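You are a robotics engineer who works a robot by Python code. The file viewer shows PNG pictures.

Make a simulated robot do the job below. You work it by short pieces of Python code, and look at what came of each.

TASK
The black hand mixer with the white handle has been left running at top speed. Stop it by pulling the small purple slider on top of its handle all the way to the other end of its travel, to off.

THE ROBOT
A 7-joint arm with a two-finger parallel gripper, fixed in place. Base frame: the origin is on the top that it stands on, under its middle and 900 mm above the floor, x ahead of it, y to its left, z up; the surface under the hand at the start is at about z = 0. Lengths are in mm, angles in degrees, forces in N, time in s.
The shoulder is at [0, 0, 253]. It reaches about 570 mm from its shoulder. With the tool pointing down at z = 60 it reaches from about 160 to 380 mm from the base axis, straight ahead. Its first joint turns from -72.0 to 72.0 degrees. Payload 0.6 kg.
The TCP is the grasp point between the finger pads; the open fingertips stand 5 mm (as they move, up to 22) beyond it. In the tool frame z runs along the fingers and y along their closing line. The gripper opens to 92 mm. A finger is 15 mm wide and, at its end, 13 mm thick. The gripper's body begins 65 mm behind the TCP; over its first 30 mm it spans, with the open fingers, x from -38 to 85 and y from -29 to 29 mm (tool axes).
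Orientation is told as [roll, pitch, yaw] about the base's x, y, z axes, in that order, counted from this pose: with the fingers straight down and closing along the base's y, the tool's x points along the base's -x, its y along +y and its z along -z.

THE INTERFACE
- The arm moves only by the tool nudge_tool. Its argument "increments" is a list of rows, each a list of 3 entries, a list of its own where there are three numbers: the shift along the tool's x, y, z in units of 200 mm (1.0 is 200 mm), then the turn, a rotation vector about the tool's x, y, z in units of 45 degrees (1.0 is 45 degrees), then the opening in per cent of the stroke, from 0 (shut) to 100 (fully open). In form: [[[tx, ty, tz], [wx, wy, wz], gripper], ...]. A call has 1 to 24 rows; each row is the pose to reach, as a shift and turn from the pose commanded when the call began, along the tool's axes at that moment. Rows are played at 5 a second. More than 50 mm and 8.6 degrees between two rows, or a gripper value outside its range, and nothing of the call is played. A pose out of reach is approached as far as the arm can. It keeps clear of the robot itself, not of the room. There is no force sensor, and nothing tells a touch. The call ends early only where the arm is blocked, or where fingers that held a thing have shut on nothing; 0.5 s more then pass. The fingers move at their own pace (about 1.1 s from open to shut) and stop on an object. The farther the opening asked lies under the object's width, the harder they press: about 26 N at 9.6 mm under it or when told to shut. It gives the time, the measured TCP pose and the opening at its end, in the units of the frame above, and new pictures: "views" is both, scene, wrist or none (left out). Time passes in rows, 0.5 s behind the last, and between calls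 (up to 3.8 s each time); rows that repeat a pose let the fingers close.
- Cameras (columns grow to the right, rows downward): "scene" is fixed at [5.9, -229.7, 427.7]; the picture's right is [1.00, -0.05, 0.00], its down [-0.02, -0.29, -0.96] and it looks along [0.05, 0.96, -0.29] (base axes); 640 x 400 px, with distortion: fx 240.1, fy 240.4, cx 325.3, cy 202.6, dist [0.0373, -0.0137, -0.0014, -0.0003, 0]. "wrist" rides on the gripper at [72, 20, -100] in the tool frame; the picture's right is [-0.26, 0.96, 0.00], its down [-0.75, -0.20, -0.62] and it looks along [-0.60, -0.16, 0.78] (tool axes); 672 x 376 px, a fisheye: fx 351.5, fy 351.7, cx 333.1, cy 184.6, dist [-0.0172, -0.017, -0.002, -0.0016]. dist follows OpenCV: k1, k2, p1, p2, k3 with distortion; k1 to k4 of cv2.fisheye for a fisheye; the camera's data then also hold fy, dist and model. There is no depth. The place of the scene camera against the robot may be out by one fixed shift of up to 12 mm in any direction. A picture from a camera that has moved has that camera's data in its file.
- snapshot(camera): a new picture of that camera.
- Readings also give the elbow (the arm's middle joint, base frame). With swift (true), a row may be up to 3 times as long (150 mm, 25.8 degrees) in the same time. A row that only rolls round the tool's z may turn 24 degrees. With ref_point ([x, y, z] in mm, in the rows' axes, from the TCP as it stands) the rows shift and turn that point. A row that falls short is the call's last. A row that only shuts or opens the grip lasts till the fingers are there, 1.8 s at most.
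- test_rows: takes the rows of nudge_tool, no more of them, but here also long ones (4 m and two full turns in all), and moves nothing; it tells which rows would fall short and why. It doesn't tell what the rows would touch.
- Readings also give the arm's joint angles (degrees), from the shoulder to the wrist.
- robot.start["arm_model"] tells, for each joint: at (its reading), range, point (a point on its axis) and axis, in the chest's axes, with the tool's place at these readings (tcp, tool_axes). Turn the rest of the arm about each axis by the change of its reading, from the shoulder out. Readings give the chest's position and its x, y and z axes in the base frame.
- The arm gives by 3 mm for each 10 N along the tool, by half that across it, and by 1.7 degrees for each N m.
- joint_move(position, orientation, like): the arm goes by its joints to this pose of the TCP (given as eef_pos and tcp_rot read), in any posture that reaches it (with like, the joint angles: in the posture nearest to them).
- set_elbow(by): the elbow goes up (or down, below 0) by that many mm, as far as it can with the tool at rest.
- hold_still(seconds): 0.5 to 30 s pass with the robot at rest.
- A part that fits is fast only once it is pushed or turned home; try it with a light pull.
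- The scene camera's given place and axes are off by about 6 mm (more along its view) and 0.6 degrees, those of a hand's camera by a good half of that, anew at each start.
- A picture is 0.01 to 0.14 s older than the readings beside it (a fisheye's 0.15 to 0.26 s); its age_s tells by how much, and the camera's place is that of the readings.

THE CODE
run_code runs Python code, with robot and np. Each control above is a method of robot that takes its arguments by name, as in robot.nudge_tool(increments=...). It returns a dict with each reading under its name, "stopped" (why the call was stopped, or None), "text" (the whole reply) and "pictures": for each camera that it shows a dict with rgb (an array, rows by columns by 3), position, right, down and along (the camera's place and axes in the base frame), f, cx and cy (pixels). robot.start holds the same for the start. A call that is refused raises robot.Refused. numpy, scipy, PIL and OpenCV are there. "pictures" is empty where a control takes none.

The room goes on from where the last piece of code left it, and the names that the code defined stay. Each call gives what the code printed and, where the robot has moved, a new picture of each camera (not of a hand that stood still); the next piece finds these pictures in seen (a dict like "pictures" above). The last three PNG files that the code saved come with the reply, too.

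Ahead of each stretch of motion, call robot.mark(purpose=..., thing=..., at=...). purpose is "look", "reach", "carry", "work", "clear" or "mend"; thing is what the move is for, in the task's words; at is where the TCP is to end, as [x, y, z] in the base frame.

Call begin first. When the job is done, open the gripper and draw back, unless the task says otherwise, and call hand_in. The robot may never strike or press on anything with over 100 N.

Request:
begin()

```text
The code runs in /workdir/runs/start0.
time: 0.0
eef_pos: [110.4, 171.2, 293.5]
tcp_rot: [0.0, 0.0, 0.0]
gripper_width: 91.9
joint angles: [-53.1, -2.3, 4.8, 88.9, 3.8, 93.3, 54.1]
elbow: [7.8, 16.3, 444.6]
chest position: [0.1, -0.1, 253.2]
chest axes: [[1.0, -0.0002, 0.0], [0.0002, 1.0, 0.0], [0.0, 0.0, 1.0]]
at 0 s; pictures: scene, wrist
```

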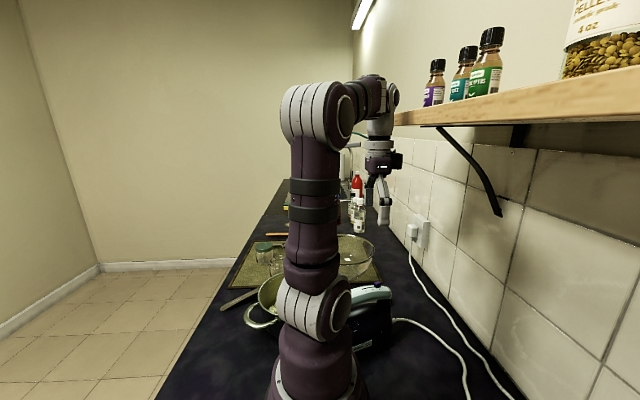

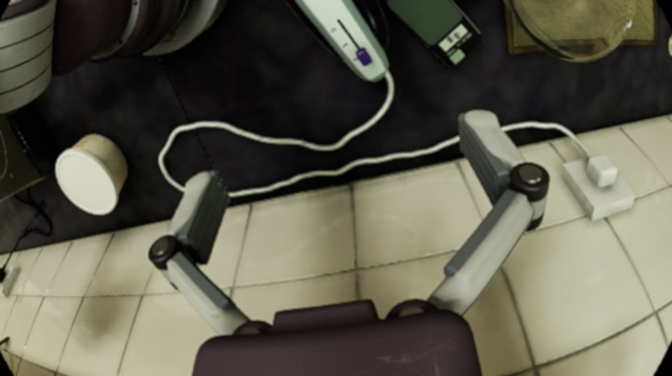

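```python
import numpy as np, cv2
from PIL import Image
s=robot.start
for k,v in s.items():
    if k!='pictures': print(k,v)
for c,p in s['pictures'].items():
    print(c,{k:v for k,v in p.items() if k!='rgb'})
w=s['pictures']['wrist']['rgb']; sc=s['pictures']['scene']['rgb']
Image.fromarray(w[0:130,260:460]).resize((1200,780),Image.BICUBIC).save('w.png')
Image.fromarray(sc[240:380,280:440]).resize((1120,980),Image.BICUBIC).save('s.png')
Image.fromarray(sc).resize((1600,1000),Image.BICUBIC).save('s2.png')
```

```text
stopped None
text time: 0.0
eef_pos: [110.4, 171.2, 293.5]
tcp_rot: [0.0, 0.0, 0.0]
gripper_width: 91.9
joint angles: [-53.1, -2.3, 4.8, 88.9, 3.8, 93.3, 54.1]
elbow: [7.8, 16.3, 444.6]
chest position: [0.1, -0.1, 253.2]
chest axes: [[1.0, -0.0002, 0.0], [0.0002, 1.0, 0.0], [0.0, 0.0, 1.0]]
time 0.0
eef_pos [110.4, 171.2, 293.5]
tcp_rot [0.0, 0.0, 0.0]
gripper_width 91.9
joint angles [-53.1, -2.3, 4.8, 88.9, 3.8, 93.3, 54.1]
elbow [7.8, 16.3, 444.6]
chest position [0.1, -0.1, 253.2]
chest axes [[1.0, -0.0002, 0.0], [0.0002, 1.0, 0.0], [0.0, 0.0, 1.0]]
arm_model {'at': [-53.14, -2.27, 4.78, 88.94, 3.83, 93.35, 54.1], 'range': [[-69.0, 69.0], [-84.0, 118.0], [-147.0, 147.0], [2.0, 147.0], [-84.0, 84.0], [-115.0, 115.0], [-172.0, 172.0]], 'point': [[0.0, 0.0, -103.0], [0.0, 0.0, 0.0], [-1.4, -1.8, 57.0], [7.5, 13.1, 190.8], [82.5, 132.9, 221.6], [110.1, 171.0, 224.3], [110.0, 171.0, 166.3]], 'axis': [[0.0, 0.0, -1.0], [-0.8001, 0.5999, 0.0], [-0.0237, -0.0317, 0.9992], [-0.8472, 0.5312, -0.0033], [0.0336, 0.0473, -0.9983], [-0.8099, 0.5866, 0.0006], [-0.0007, 0.0001, -1.0]], 'slides': [False, False, False, False, False, False, False], 'tcp': [110.0, 171.0, 40.3], 'tool_axes': [[-1.0, 0.0002, 0.0007], [0.0002, 1.0, 0.0001], [-0.0007, 0.0001, -1.0]]}
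scene {'position': array([   5.9, -229.7,  427.7]), 'right': array([ 0.9985, -0.0545,  0.    ]), 'down': array([-0.0158, -0.2898, -0.957 ]), 'along': array([ 0.0522,  0.9555, -0.2902]), 'f': 240.1, 'cx': 325.3, 'cy': 202.6, 'fy': 240.4, 'dist': array([ 0.0373, -0.0137, -0.0014, -0.0003,  0.    ]), 'model': 'radial', 'age_s': 0.111}
wrist {'position': array([ 38.9, 190.1, 393.7]), 'right': array([ 2.622e-01,  9.651e-01, -6.000e-04]), 'down': array([ 0.7537, -0.2044,  0.6246]), 'along': array([ 0.6026, -0.1642, -0.7809]), 'f': 351.5, 'cx': 333.1, 'cy': 184.6, 'fy': 351.7, 'dist': array([-0.0172, -0.017 , -0.002 , -0.0016]), 'model': 'fisheye', 'age_s': 0.23}
at 0 s; pictures: w.png, s.png, s2.png
```

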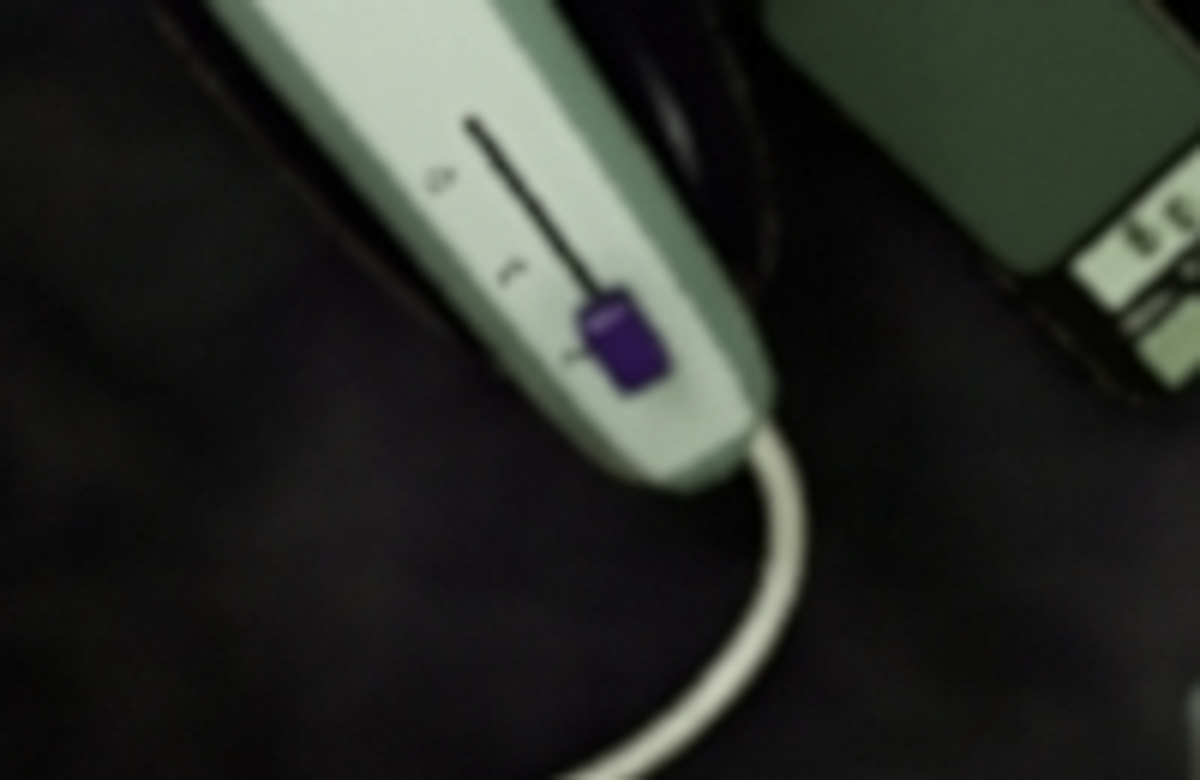

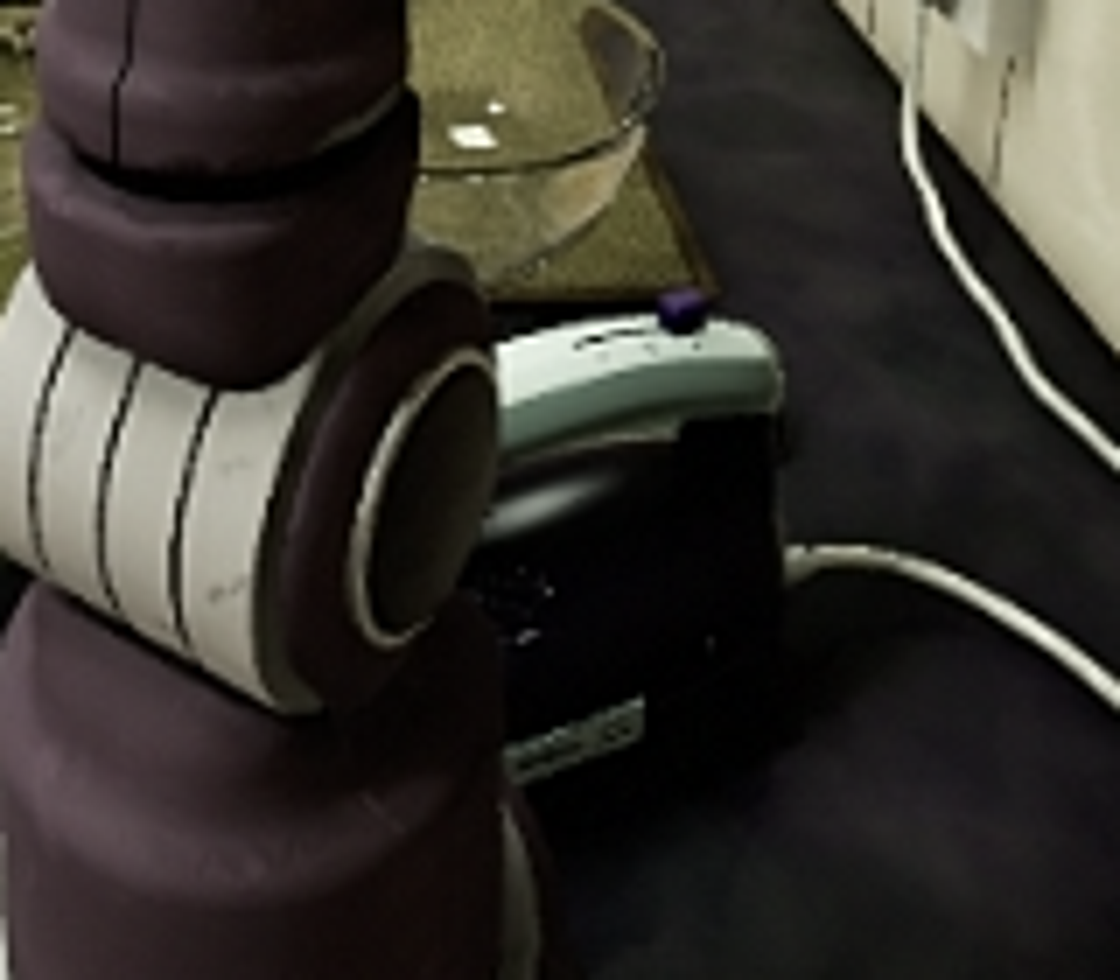

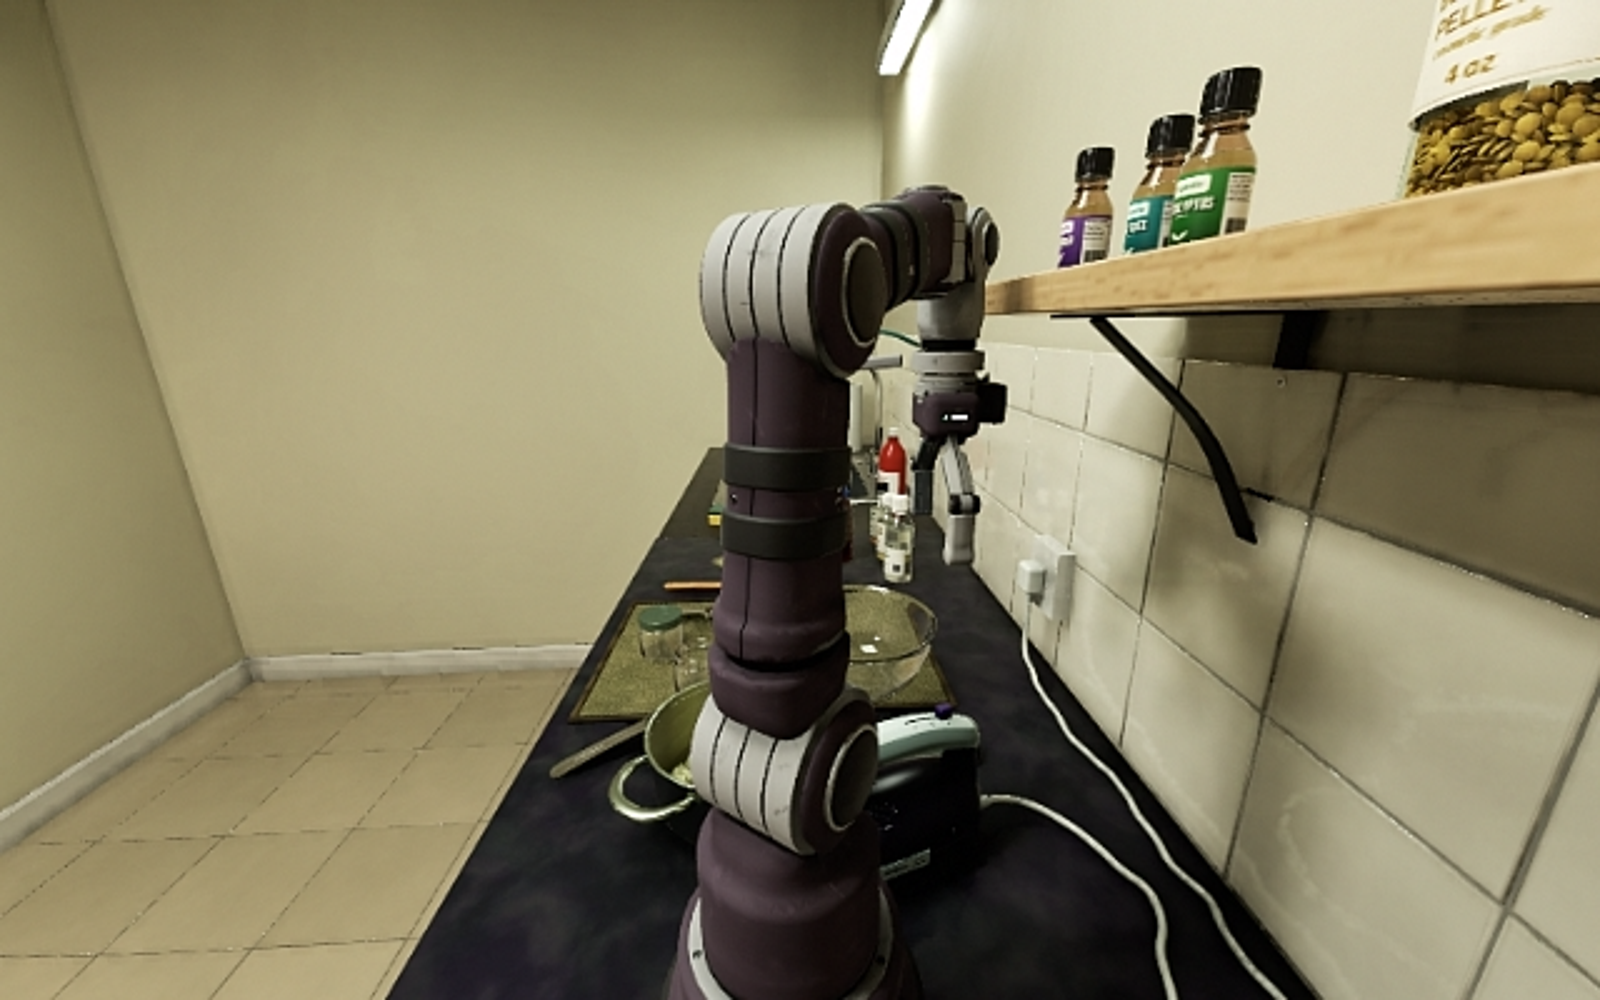

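```python
from scipy.spatial.transform import Rotation as Rot
def KD(p): return np.array([[p['f'],0,p['cx']],[0,p['fy'],p['cy']],[0,0,1.]]), np.array(p['dist'],float)
def ray(p,u,v):
    K,D=KD(p); pt=np.array([[[u,v]]],float)
    n=(cv2.fisheye.undistortPoints(pt,K,D) if p['model']=='fisheye' else cv2.undistortPoints(pt,K,D))[0,0]
    d=n[0]*np.array(p['right'])+n[1]*np.array(p['down'])+np.array(p['along'])
    return np.array(p['position'],float), d/np.linalg.norm(d)
def proj(p,X):
    K,D=KD(p); X=np.atleast_2d(np.array(X,float))-np.array(p['position'])
    c=np.stack([X@np.array(p['right']),X@np.array(p['down']),X@np.array(p['along'])],1)
    z=np.zeros(3)
    if p['model']=='fisheye': return cv2.fisheye.projectPoints(c[:,None],z,z,K,D)[0][:,0]
    return cv2.projectPoints(c,z,z,K,D)[0][:,0]
def tri(rays):
    A=np.zeros((3,3));b=np.zeros(3)
    for o,d in rays:
        M=np.eye(3)-np.outer(d,d);A+=M;b+=M@o
    X=np.linalg.solve(A,b)
    return X,[round(float(np.linalg.norm(np.cross(X-o,d))),2) for o,d in rays]
def onz(p,u,v,z):
    o,d=ray(p,u,v);return o+d*(z-o[2])/d[2]
np.set_printoptions(precision=2,suppress=True)
W0=s['pictures']['wrist'];S0=s['pictures']['scene']
wz=lambda x,y:(260+(x+.5)/6-.5,(y+.5)/6-.5)
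sz=lambda x,y:(280+(x+.5)/7-.5,240+(y+.5)/7-.5)
for n,a,b in [('knob top',(628,352),(685,299)),('slot end',(470,120),(577,344)),('0',(440,180),(603,357)),('1',(512,270),(652,349)),('2',(578,357),(697,345))]:
    print(n,tri([ray(W0,*wz(*a)),ray(S0,*sz(*b))]))
print(proj(S0,[W0['position'],[110.4,171.2,293.5],[110.4,171.2-50,288.5],[110.4,171.2+50,288.5]])*2.5)
print(proj(W0,[[110.4,171.2,293.5],[110.4,171.2-46,288.5],[110.4,171.2+46,288.5]]))
Image.fromarray(w).resize((1680,940),Image.BICUBIC).save('w.png')
Image.fromarray(sc[60:240,330:430]).resize((600,1080),Image.BICUBIC).save('s.png')
```

```text
knob top (array([132.72, 190.64, 126.24]), [3.59, 3.59])
slot end (array([ 97.99, 178.45, 121.53]), [3.99, 3.99])
0 (array([104.63, 172.61, 121.3 ]), [3.61, 3.61])
1 (array([120.08, 178.35, 118.88]), [3.78, 3.78])
2 (array([135.23, 183.84, 115.52]), [3.44, 3.44])
[[827.92 375.61]
 [929.22 521.39]
 [947.68 553.64]
 [913.78 507.6 ]]
[[334.7  170.95]
 [223.65 188.22]
 [457.25 136.65]]
at 0 s; pictures: w.png, s.png
```

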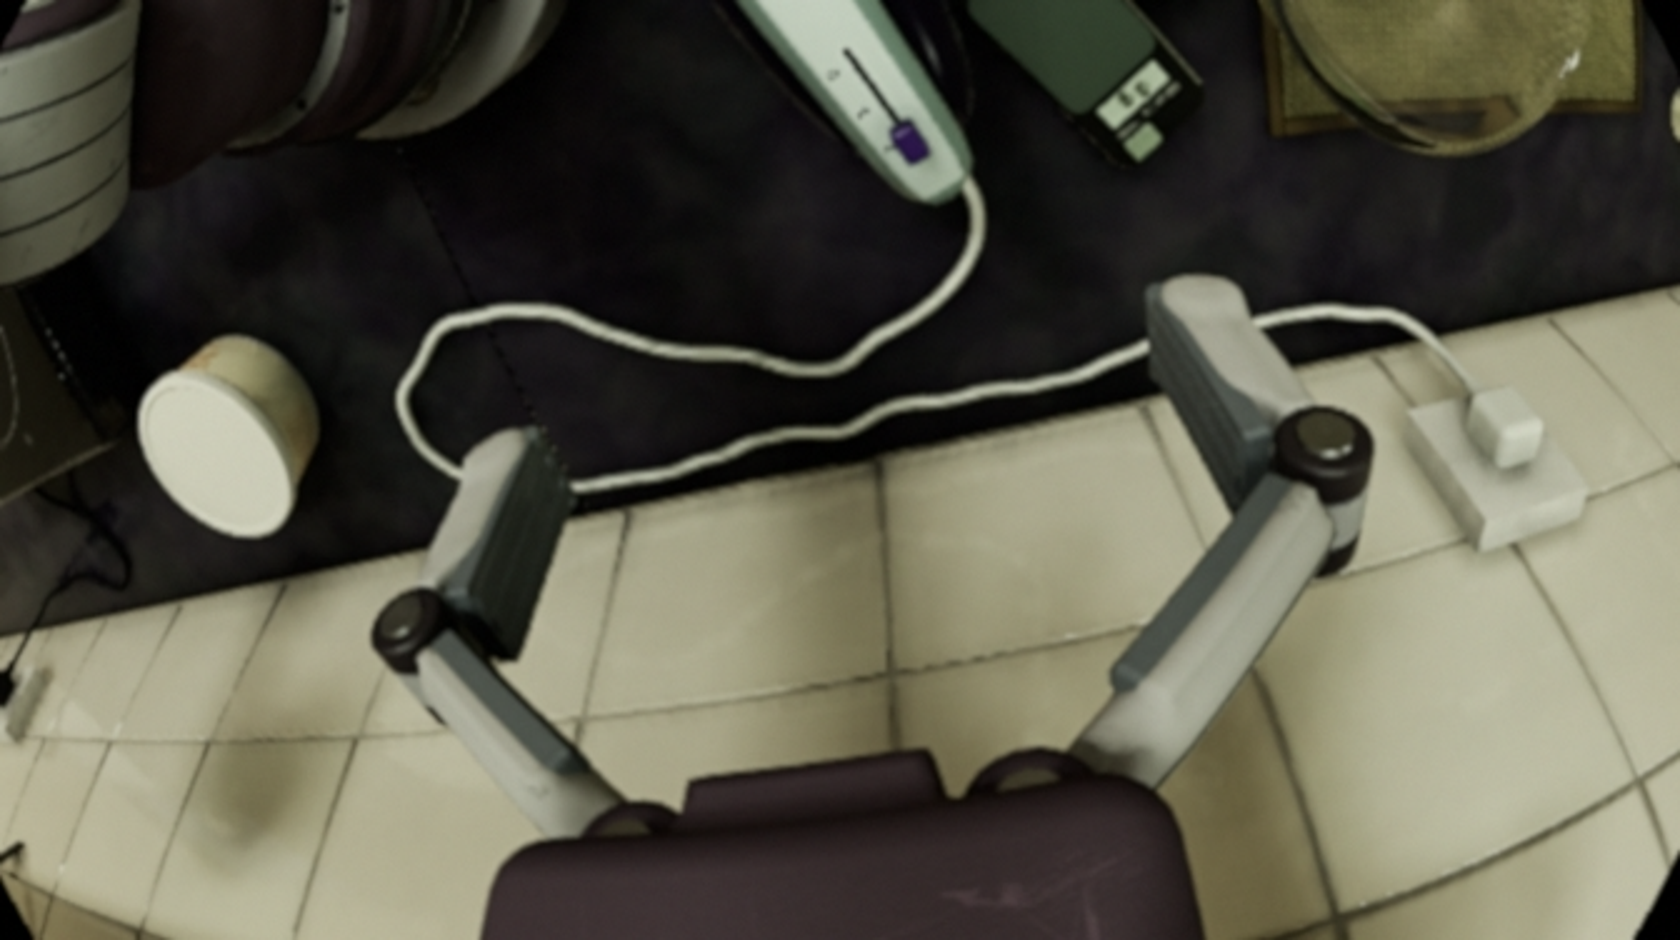

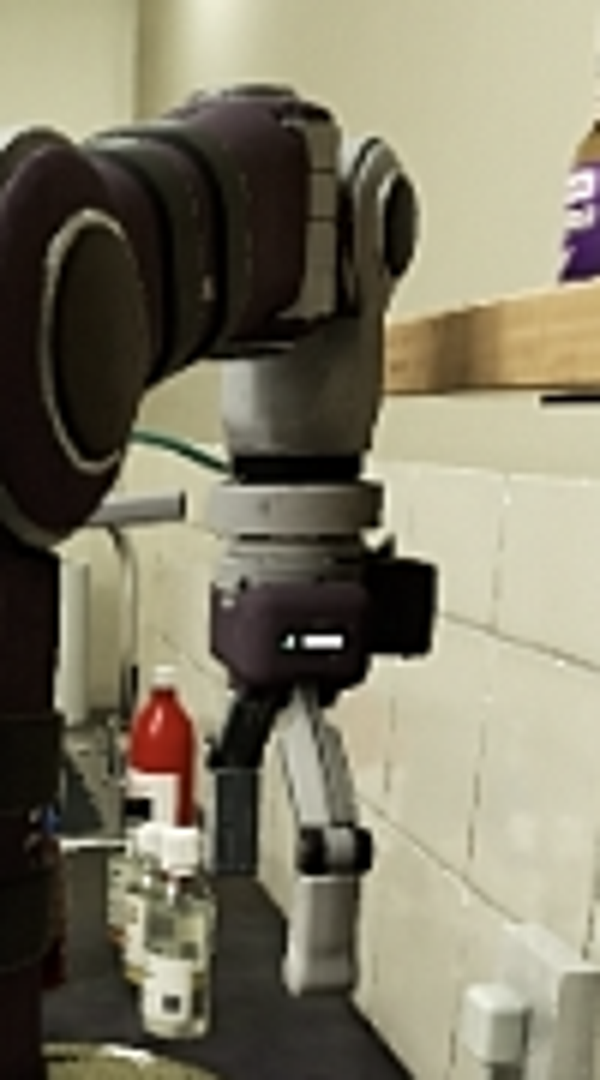

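```python
print(proj(S0,[[110.4,217.2,288.5],[110.4,112.2,288.5]]), 'obs (368.9,205.1),(383.1,225.1)')
off=np.array([2.8,1.5])
P={}
for n,a,b in [('knob top',(628,352),(685,299)),('slot end',(470,120),(577,344)),('0',(440,180),(603,357)),('1',(512,270),(652,349)),('2',(578,357),(697,345))]:
    X,e=tri([ray(W0,*wz(*a)),ray(S0,*(np.array(sz(*b))-off))]);P[n]=X;print(n,X,e)
a=onz(W0,*wz(470,120),124);b=onz(W0,*wz(597,290),121);print(a,b,np.degrees(np.arctan2(*(b-a)[[1,0]])))
R0=np.diag([-1.,1,-1])
def Rof(rpy): return Rot.from_euler('xyz',rpy,degrees=True).as_matrix()@R0
cmd={'p':np.array(s['eef_pos'],float),'R':Rof([0,0,0])}
def mkrows(poses):
    rows=[]
    for p,R,g in poses:
        t=cmd['R'].T@(np.array(p)-cmd['p'])/200
        wv=np.degrees(Rot.from_matrix(cmd['R'].T@R).as_rotvec())/45
        rows.append([t.tolist(),wv.tolist(),float(g)])
    return rows
def line(p,R,g,n,p0=None,Ra=None):
    p0=cmd['p'] if p0 is None else np.array(p0,float); Ra=cmd['R'] if Ra is None else Ra
    rv=Rot.from_matrix(Ra.T@R).as_rotvec();out=[]
    for i in range(1,n+1):
        u=i/n;u=u*u*(3-2*u)
        out.append((p0+(np.array(p)-p0)*u,Ra@Rot.from_rotvec(rv*u).as_matrix(),g))
    return out
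def play(poses,views='both'):
    r=robot.nudge_tool(increments=mkrows(poses),views=views)
    cmd['p']=np.array(poses[-1][0],float);cmd['R']=poses[-1][1]
    print(r['text']);return r
Rw=Rof([0,0,20])
ps=line([149,197,183],Rw,0,9)
t=robot.test_rows(increments=mkrows(ps+[(np.array([149,197,142]),Rw,0),(np.array([112,183.5,148]),Rw,0),(np.array([118,186,230]),Rw,0)]))
print(t['text'])
```

```text
[[365.95 203.63]
 [380.64 223.58]] obs (368.9,205.1),(383.1,225.1)
knob top [128.92 190.79 130.49] [1.34, 1.34]
slot end [ 94.73 178.84 125.28] [1.53, 1.53]
0 [101.35 173.07 125.02] [1.23, 1.23]
1 [116.57 178.72 122.81] [1.46, 1.46]
2 [131.49 184.11 119.68] [1.2, 1.2]
[ 93.43 178.9  124.  ] [121.08 188.93 121.  ] 19.924900306979744
every row is in reach
at 0 s; pictures: scene, wrist
```

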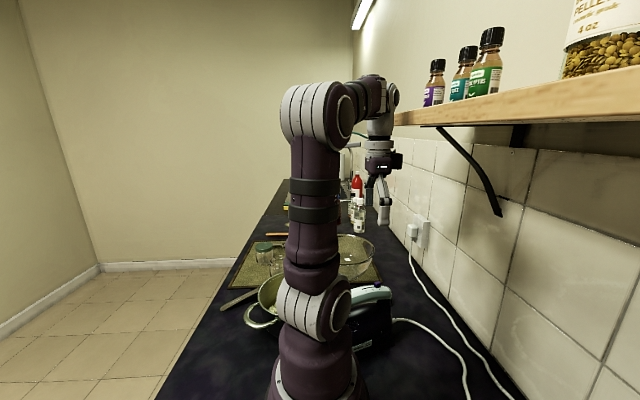

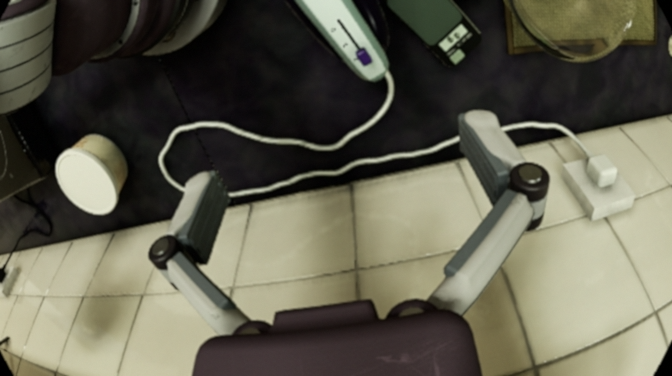

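```python
robot.mark(purpose='reach',thing='the purple slider of the hand mixer',at=[146,197,176])
r1=play(line([146,197,176],Rw,0,9))
```

```text
time: 2.4
eef_pos: [145.5, 196.6, 175.9]
tcp_rot: [-0.1, 0.3, 20.0]
gripper_width: 0.0
joint angles: [-53.4, 14.2, -0.1, 104.4, -0.4, 61.6, 33.5]
elbow: [40.5, 53.9, 431.0]
joints allow a turn about the tool's z of: [140.0, -210.0]
chest position: [0.1, -0.1, 253.2]
chest axes: [[1.0, 0.0, 0.0], [0.0, 1.0, 0.0], [0.0, 0.0, 1.0]]
at 2 s; pictures: scene, wrist
```

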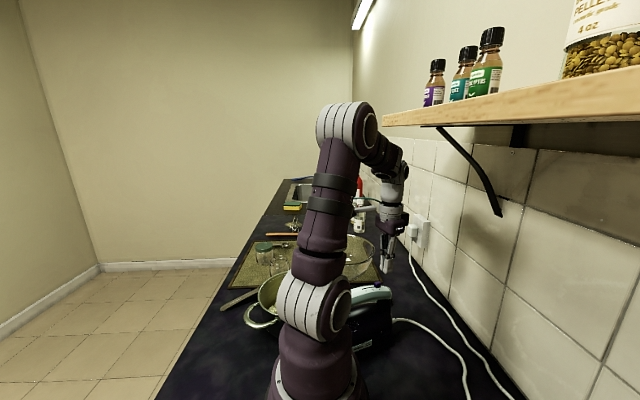

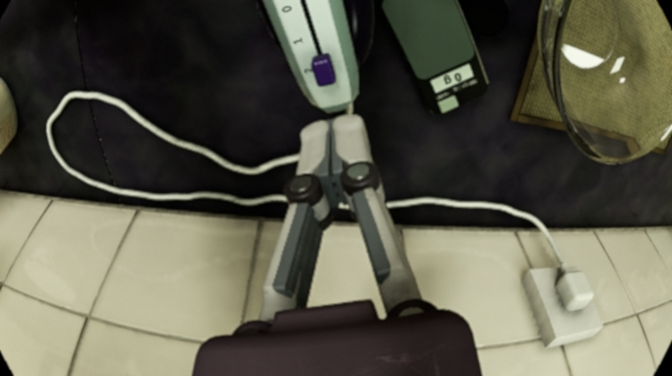

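```python
W1=seen['wrist'];S1=seen['scene']
print({k:v for k,v in W1.items() if k!='rgb'})
def crop(p,x0,y0,x1,y1,k,name,gamma=1.0):
    a=(255*(p['rgb'][y0:y1,x0:x1]/255.)**gamma).astype(np.uint8)
    Image.fromarray(a).resize(((x1-x0)*k,(y1-y0)*k),Image.BICUBIC).save(name)
    return lambda x,y:(x0+(x+.5)/k-.5,y0+(y+.5)/k-.5)
w1=crop(W1,260,0,390,140,8,'w1.png',0.75)
w0=crop(W0,320,10,400,90,12,'w0.png',0.75)
s1=crop(S1,350,245,410,305,16,'s1.png',0.75)
```

```text
{'position': array([ 72.3, 190.5, 276.9]), 'right': array([-0.08,  1.  , -0.  ]), 'down': array([0.78, 0.07, 0.62]), 'along': array([ 0.62,  0.05, -0.78]), 'f': 351.5, 'cx': 333.1, 'cy': 184.6, 'fy': 351.7, 'dist': array([-0.02, -0.02, -0.  , -0.  ]), 'model': 'fisheye', 'age_s': 0.226}
at 2 s; pictures: w1.png, w0.png, s1.png
```

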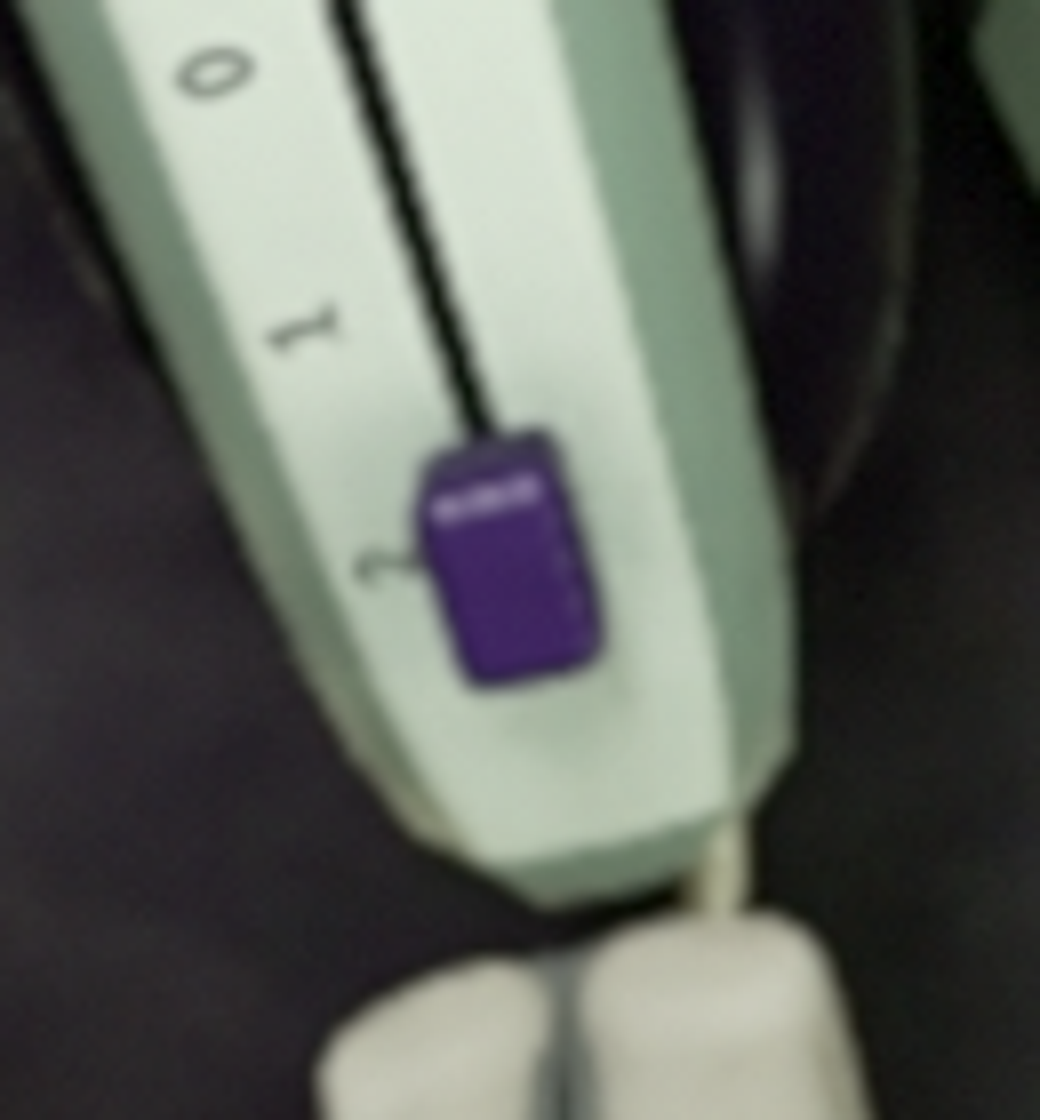

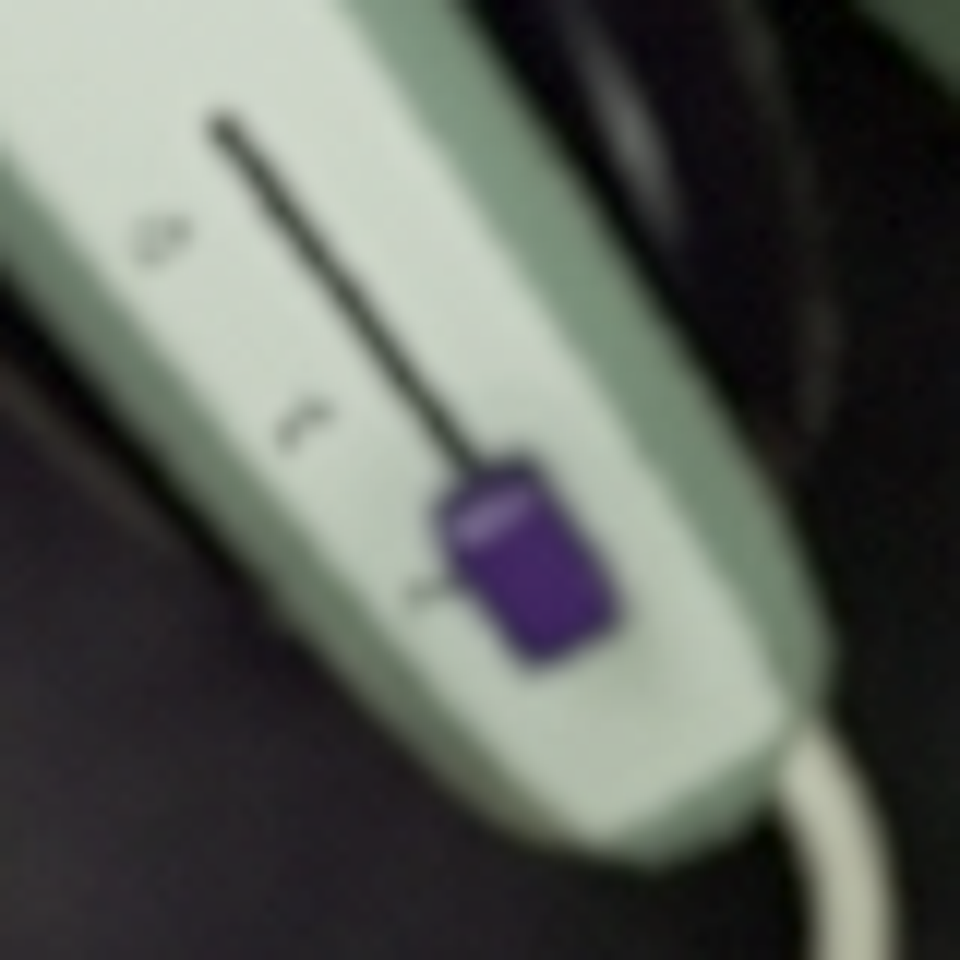

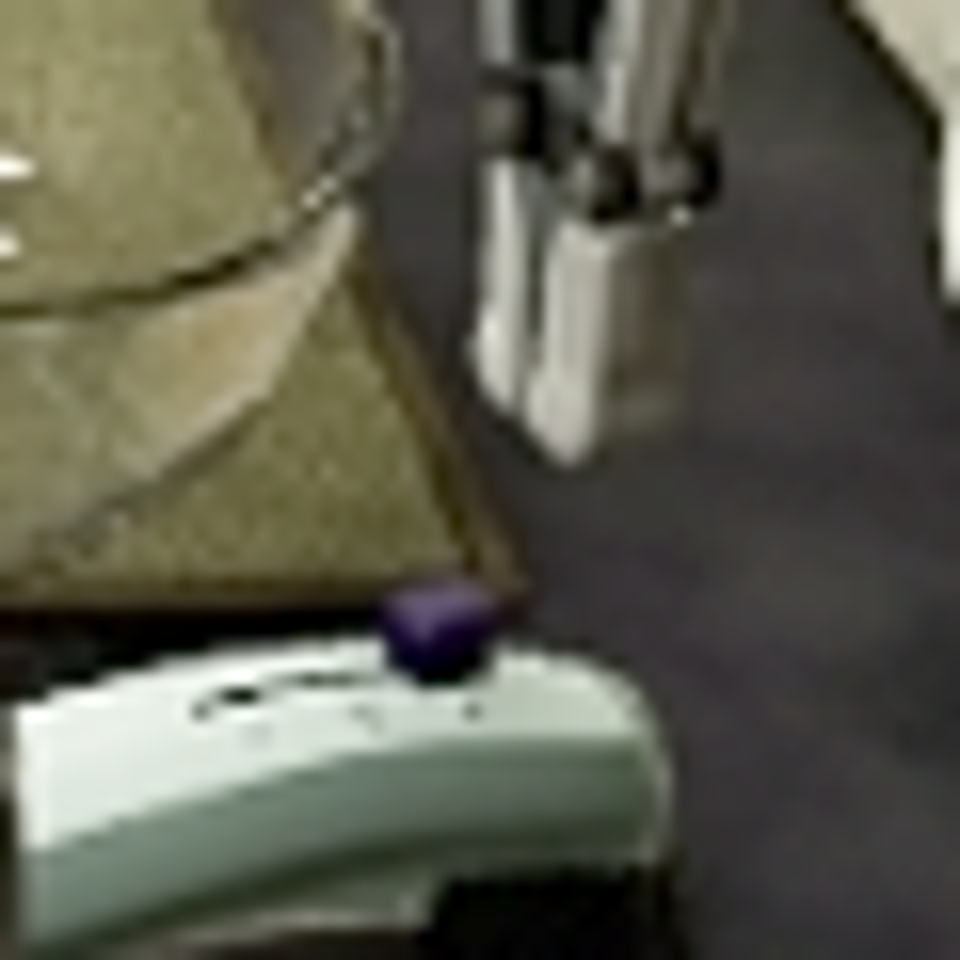

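```python
u=np.array([np.cos(np.radians(20)),np.sin(np.radians(20)),0]);v=np.array([-u[1],u[0],0])
O=np.array([145.5,196.6,0])
def L(X): X=np.array(X)-O; return np.array([X@u,X@v,X[2]])
F={'0':((161,237),(216,73),(258,735)),'1':((304,422),(305,327),(371,718)),'2':((432,592),(393,568),(472,711)),
 'hl':((492,512),(487,500),None),'ktop':((535,577),(515,585),(445,603)),'rear':((578,644),(540,678),None),'slotfront':((470,470),(480,432),None),
 'cornerL':((600,838),(493,867),None),'cornerR':((785,715),(730,805),None),'slotend':((218,120),None,(197,712))}
for n,(a,b,c) in F.items():
    ra=ray(W0,*w0(*a)); out=[n]
    if b is not None:
        rb=ray(W1,*w1(*b));X,e=tri([ra,rb]);out+=['ww',L(X),e]
    if c is not None:
        rc=ray(S1,*(np.array(s1(*c))-off))
        X,e=tri([ra,rc]);out+=['w0s',L(X),e]
        if b is not None:
            X,e=tri([rb,rc]);out+=['w1s',L(X),e]
    print(*out)
# fingertip front edge at seam
rb=ray(W1,*w1(562,950));rc=ray(S1,*(np.array(s1(525,425))-off))
X,e=tri([rb,rc]);print('tip',L(X),e)
for z in (160,158,156,154,152): print(z,L(onz(W1,*w1(562,950),z)))
# overlay finger box in scene
im=np.array(Image.open('s1.png')).copy()
for du in(-7.5,7.5):
  for dv in(-13,0,13):
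    q=proj(S1,O+du*u+dv*v+[0,0,175.9-22])[0]+off
    cv2.circle(im,(int((q[0]-350+.5)*16),int((q[1]-245+.5)*16)),5,(255,0,0),-1)
Image.fromarray(im).save('s1o.png')
crop(W1,270,100,400,240,7,'f.png',0.8)
crop(W0,440,95,560,240,7,'f0.png',0.8)
```

```text
0 ww [-53.46  -4.43 138.38] [0.08, 0.08] w0s [-49.67  -6.86 125.18] [1.3, 1.3] w1s [-50.4   -7.28 125.71] [1.67, 1.67]
1 ww [-41.36  -2.68 148.37] [0.4, 0.4] w0s [-33.29  -6.96 122.92] [1.43, 1.43] w1s [-34.24  -7.49 123.44] [1.92, 1.92]
2 ww [-18.22  -7.16 116.62] [0.27, 0.27] w0s [-17.78  -7.09 119.64] [1.17, 1.17] w1s [-18.15  -7.33 119.79] [1.36, 1.36]
hl ww [-18.06  -1.63 107.43] [0.29, 0.29]
ktop ww [-11.3   -1.97 104.86] [0.08, 0.08] w0s [-17.91   0.35 130.61] [1.53, 1.53] w1s [-18.3    0.38 130.49] [1.92, 1.92]
rear ww [ -9.75  -0.61 118.26] [0.03, 0.03]
slotfront ww [-21.6   -1.17 105.84] [0.68, 0.68]
cornerL ww [10.5  -9.88 99.41] [0.09, 0.09]
cornerR ww [  7.9    7.41 104.22] [0.06, 0.06]
slotend w0s [-53.97   0.58 124.71] [1.35, 1.35]
tip [ -7.3    0.39 153.52] [1.62, 1.62]
160 [-12.28   1.93 160.  ]
158 [-11.28   1.63 158.  ]
156 [-10.28   1.34 156.  ]
154 [ -9.28   1.04 154.  ]
152 [ -8.27   0.74 152.  ]
at 2 s; pictures: s1o.png, f.png, f0.png
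```

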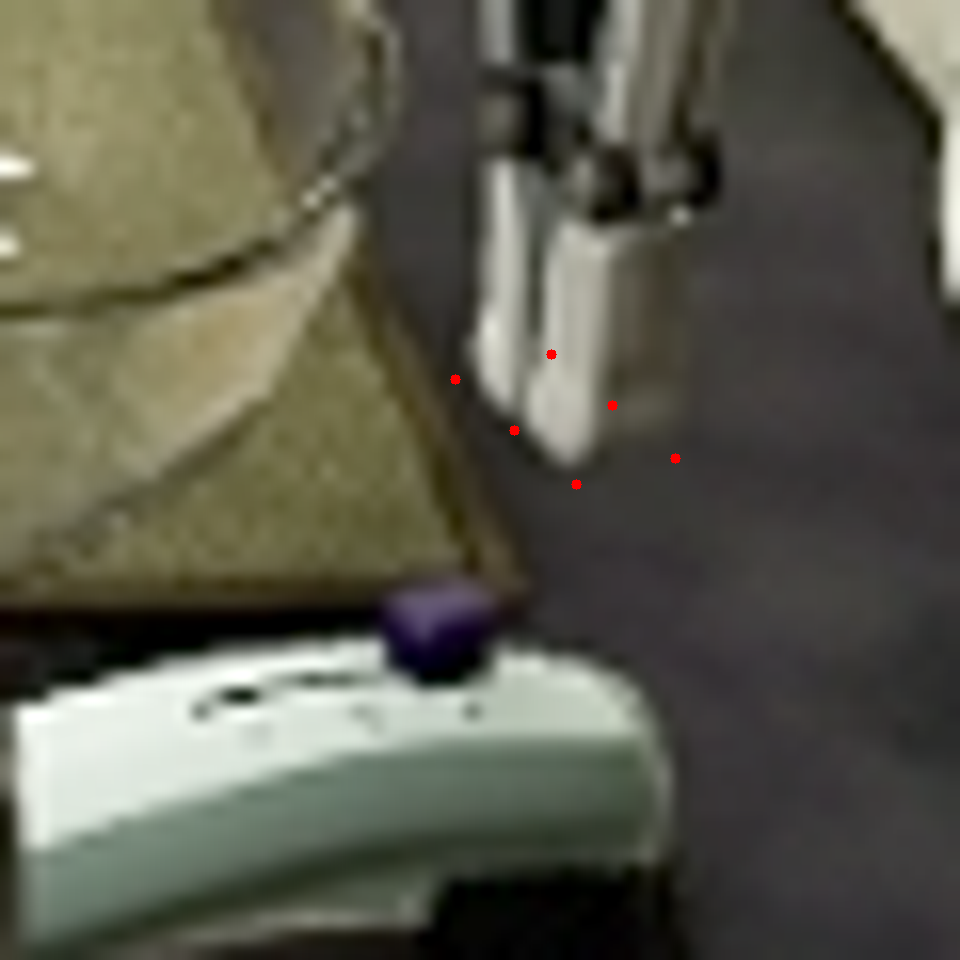

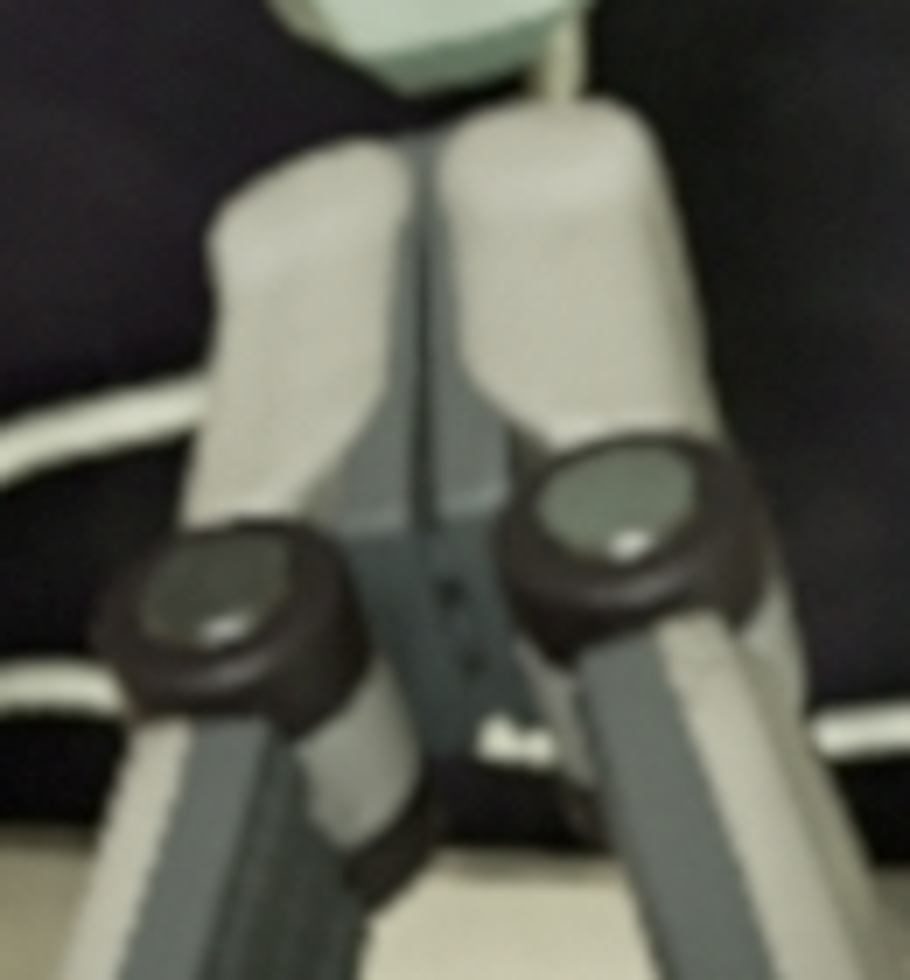

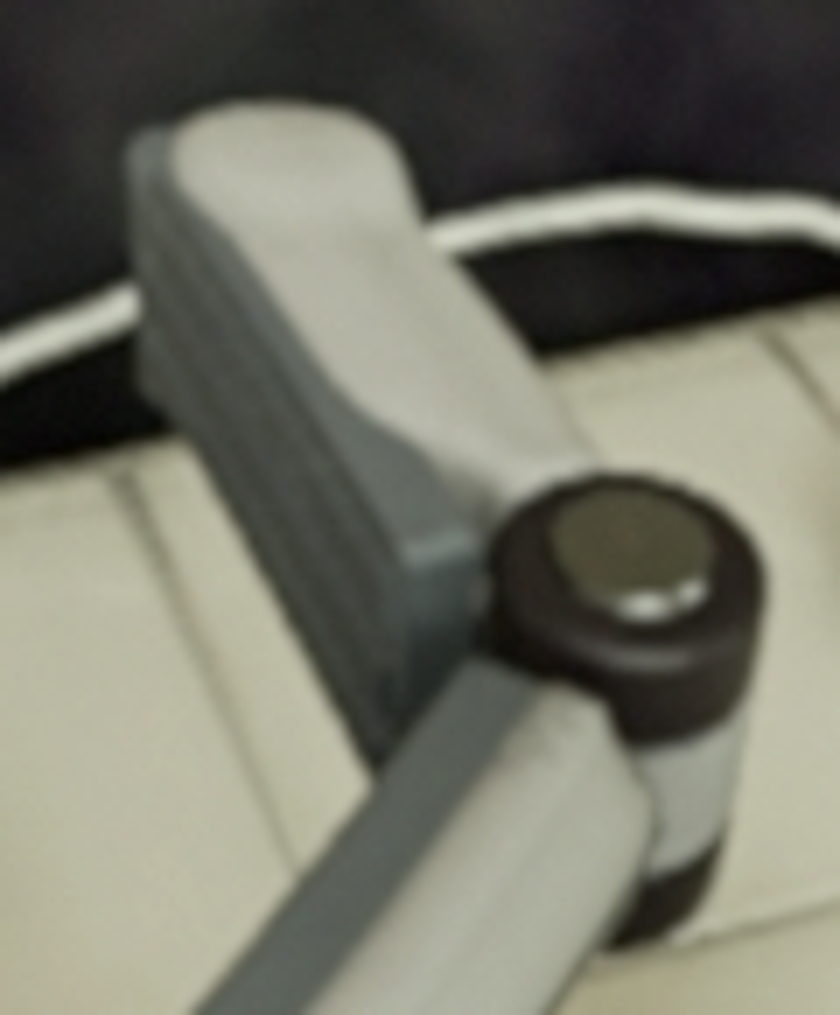

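```python
Oc=np.array([146,197,0.])
def B(a,b,z): return Oc+a*u+b*v+np.array([0,0,z])
tgt=B(-2,0,144.5)
robot.mark(purpose='reach',thing='the purple slider of the hand mixer',at=tgt.round(1).tolist())
r2=play(line(tgt,Rw,0,5))
W2=robot.snapshot(camera='wrist')['pictures']['wrist'];S2=robot.snapshot(camera='scene')['pictures']['scene']
w2=crop(W2,260,10,390,150,8,'w2.png',0.75)
s2=crop(S2,350,255,410,315,16,'s2.png',0.75)
```

```text
time: 3.9
eef_pos: [144.0, 196.4, 144.5]
tcp_rot: [-0.1, 0.3, 20.0]
gripper_width: 0.0
joint angles: [-53.4, 17.9, 0.2, 109.8, -0.1, 52.5, 33.5]
elbow: [45.5, 67.1, 425.8]
joints allow a turn about the tool's z of: [140.0, -210.0]
chest position: [0.1, -0.1, 253.2]
chest axes: [[1.0, 0.0, 0.0], [0.0, 1.0, 0.0], [0.0, 0.0, 1.0]]
at 4 s; pictures: scene, wrist, w2.png, s2.png
```

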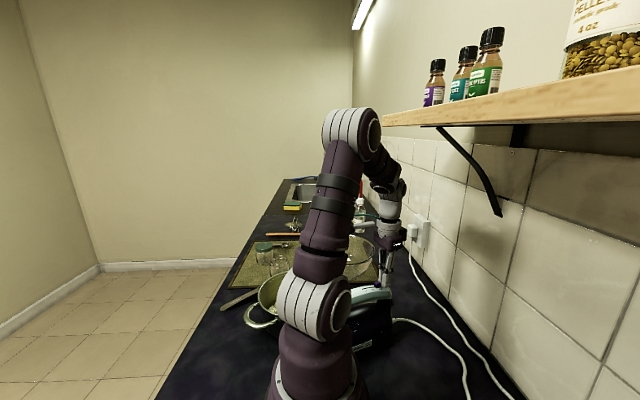

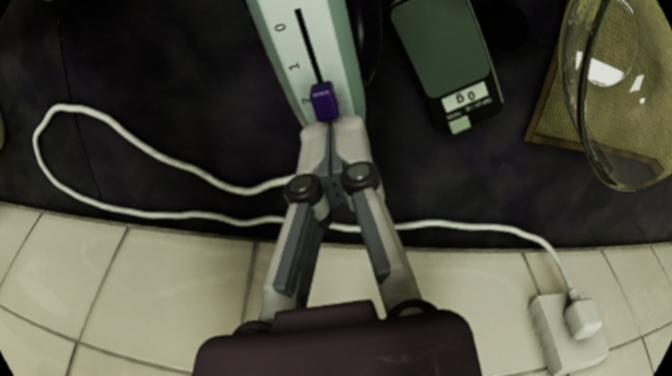

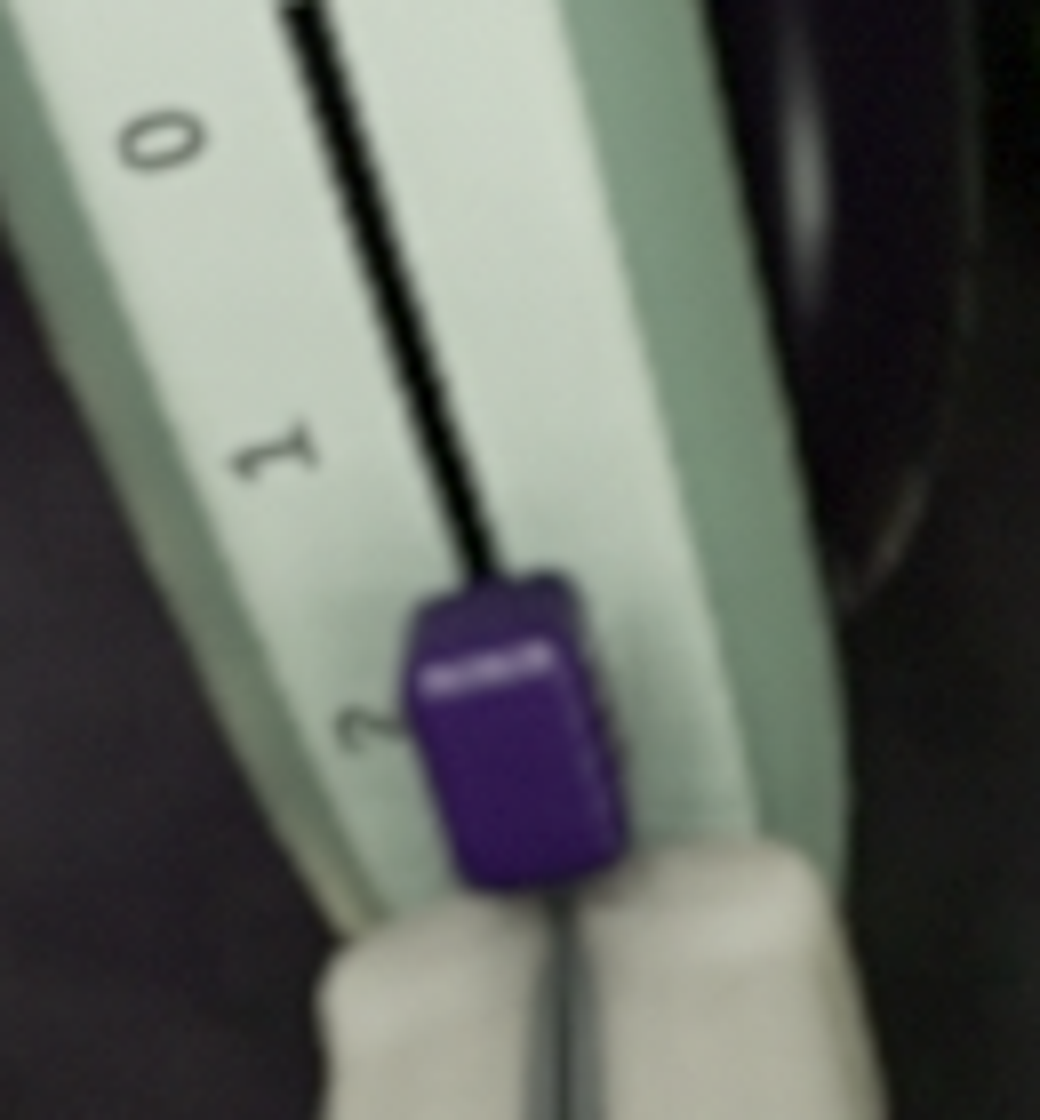

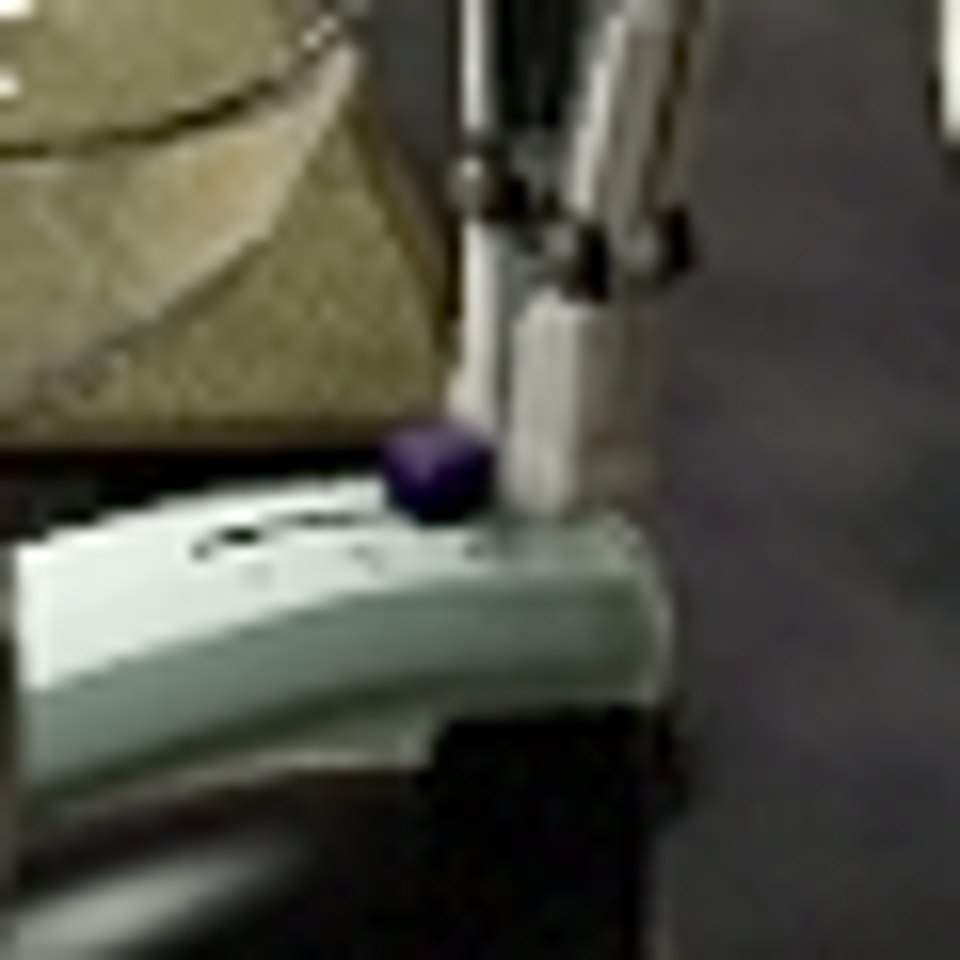

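```python
G={'0':(163,140),'1':(275,452),'2':(383,728),'hl':(487,668),'ktop':(515,775),'rear':(545,882),'slotfront':(485,578),'slotend':(300,-3)}
for n,d in G.items():
    a,b,c=F[n];rd=ray(W2,*w2(*d));out=[n]
    X,e=tri([ray(W0,*w0(*a)),rd]);out+=['w0w2',L(X),e]
    if b: X,e=tri([ray(W1,*w1(*b)),rd]);out+=['w1w2',L(X),e]
    if c: X,e=tri([ray(S1,*(np.array(s1(*c))-off)),rd]);out+=['sw2',L(X),e]
    print(*out)
print(L(onz(W2,*w2(545,882),129)),L(onz(W2,*w2(487,668),131)),L(r2['eef_pos']))
```

```text
0 w0w2 [-51.32  -6.3  123.7 ] [0.73, 0.73] w1w2 [-49.92  -8.92 110.76] [0.2, 0.2] sw2 [-50.38  -6.68 125.08] [2.03, 2.03]
1 w0w2 [-31.35  -8.76 107.76] [0.6, 0.6] w1w2 [-33.74  -8.09 113.71] [0.23, 0.23] sw2 [-34.14  -6.94 122.71] [2.25, 2.25]
2 w0w2 [-15.37  -8.27 107.87] [0.09, 0.09] w1w2 [-15.63  -8.49 108.22] [0.22, 0.22] sw2 [-18.19  -6.79 119.02] [1.86, 1.86]
hl w0w2 [-20.24  -0.76 115.25] [0.21, 0.21] w1w2 [-21.85  -0.39 119.01] [0.01, 0.01]
ktop w0w2 [-15.54  -0.59 118.21] [0.19, 0.19] w1w2 [-17.34  -0.03 122.13] [0.13, 0.13] sw2 [-18.61   0.32 130.15] [2.3, 2.3]
rear w0w2 [-10.49  -0.5  120.38] [0.1, 0.1] w1w2 [-10.92  -0.33 121.25] [0.13, 0.13]
slotfront w0w2 [-19.14  -1.9   99.58] [0.08, 0.08] w1w2 [-24.6   -0.05 114.06] [0.16, 0.16]
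slotend w0w2 [-58.07   3.11 138.53] [0.61, 0.61] sw2 [-54.73   0.69 124.78] [2.06, 2.06]
[-14.87   0.75 129.  ] [-26.75   1.46 131.  ] [ -1.48   0.33 144.5 ]
at 4 s; pictures: none, as the robot has not moved
```

```python
tgt=B(-38,0,149.3)
robot.mark(purpose='work',thing='the purple slider of the hand mixer',at=tgt.round(1).tolist())
r3=play(line(tgt,Rw,0,10))
print(L(r3['eef_pos']))
W3=robot.snapshot(camera='wrist')['pictures']['wrist'];S3=robot.snapshot(camera='scene')['pictures']['scene']
w3=crop(W3,260,10,390,150,8,'w3.png',0.75)
s3=crop(S3,350,255,410,315,16,'s3.png',0.75)
```

```text
time: 6.3
eef_pos: [109.1, 184.3, 148.9]
tcp_rot: [0.0, -0.1, 20.0]
gripper_width: 0.0
joint angles: [-56.2, 9.7, 3.3, 119.9, 0.9, 50.3, 38.7]
elbow: [27.2, 45.8, 438.2]
joints allow a turn about the tool's z of: [130.0, -210.0]
chest position: [0.1, -0.1, 253.2]
chest axes: [[1.0, 0.0, 0.0], [0.0, 1.0, 0.0], [0.0, 0.0, 1.0]]
[-38.41   0.89 148.9 ]
at 6 s; pictures: scene, wrist, w3.png, s3.png
```

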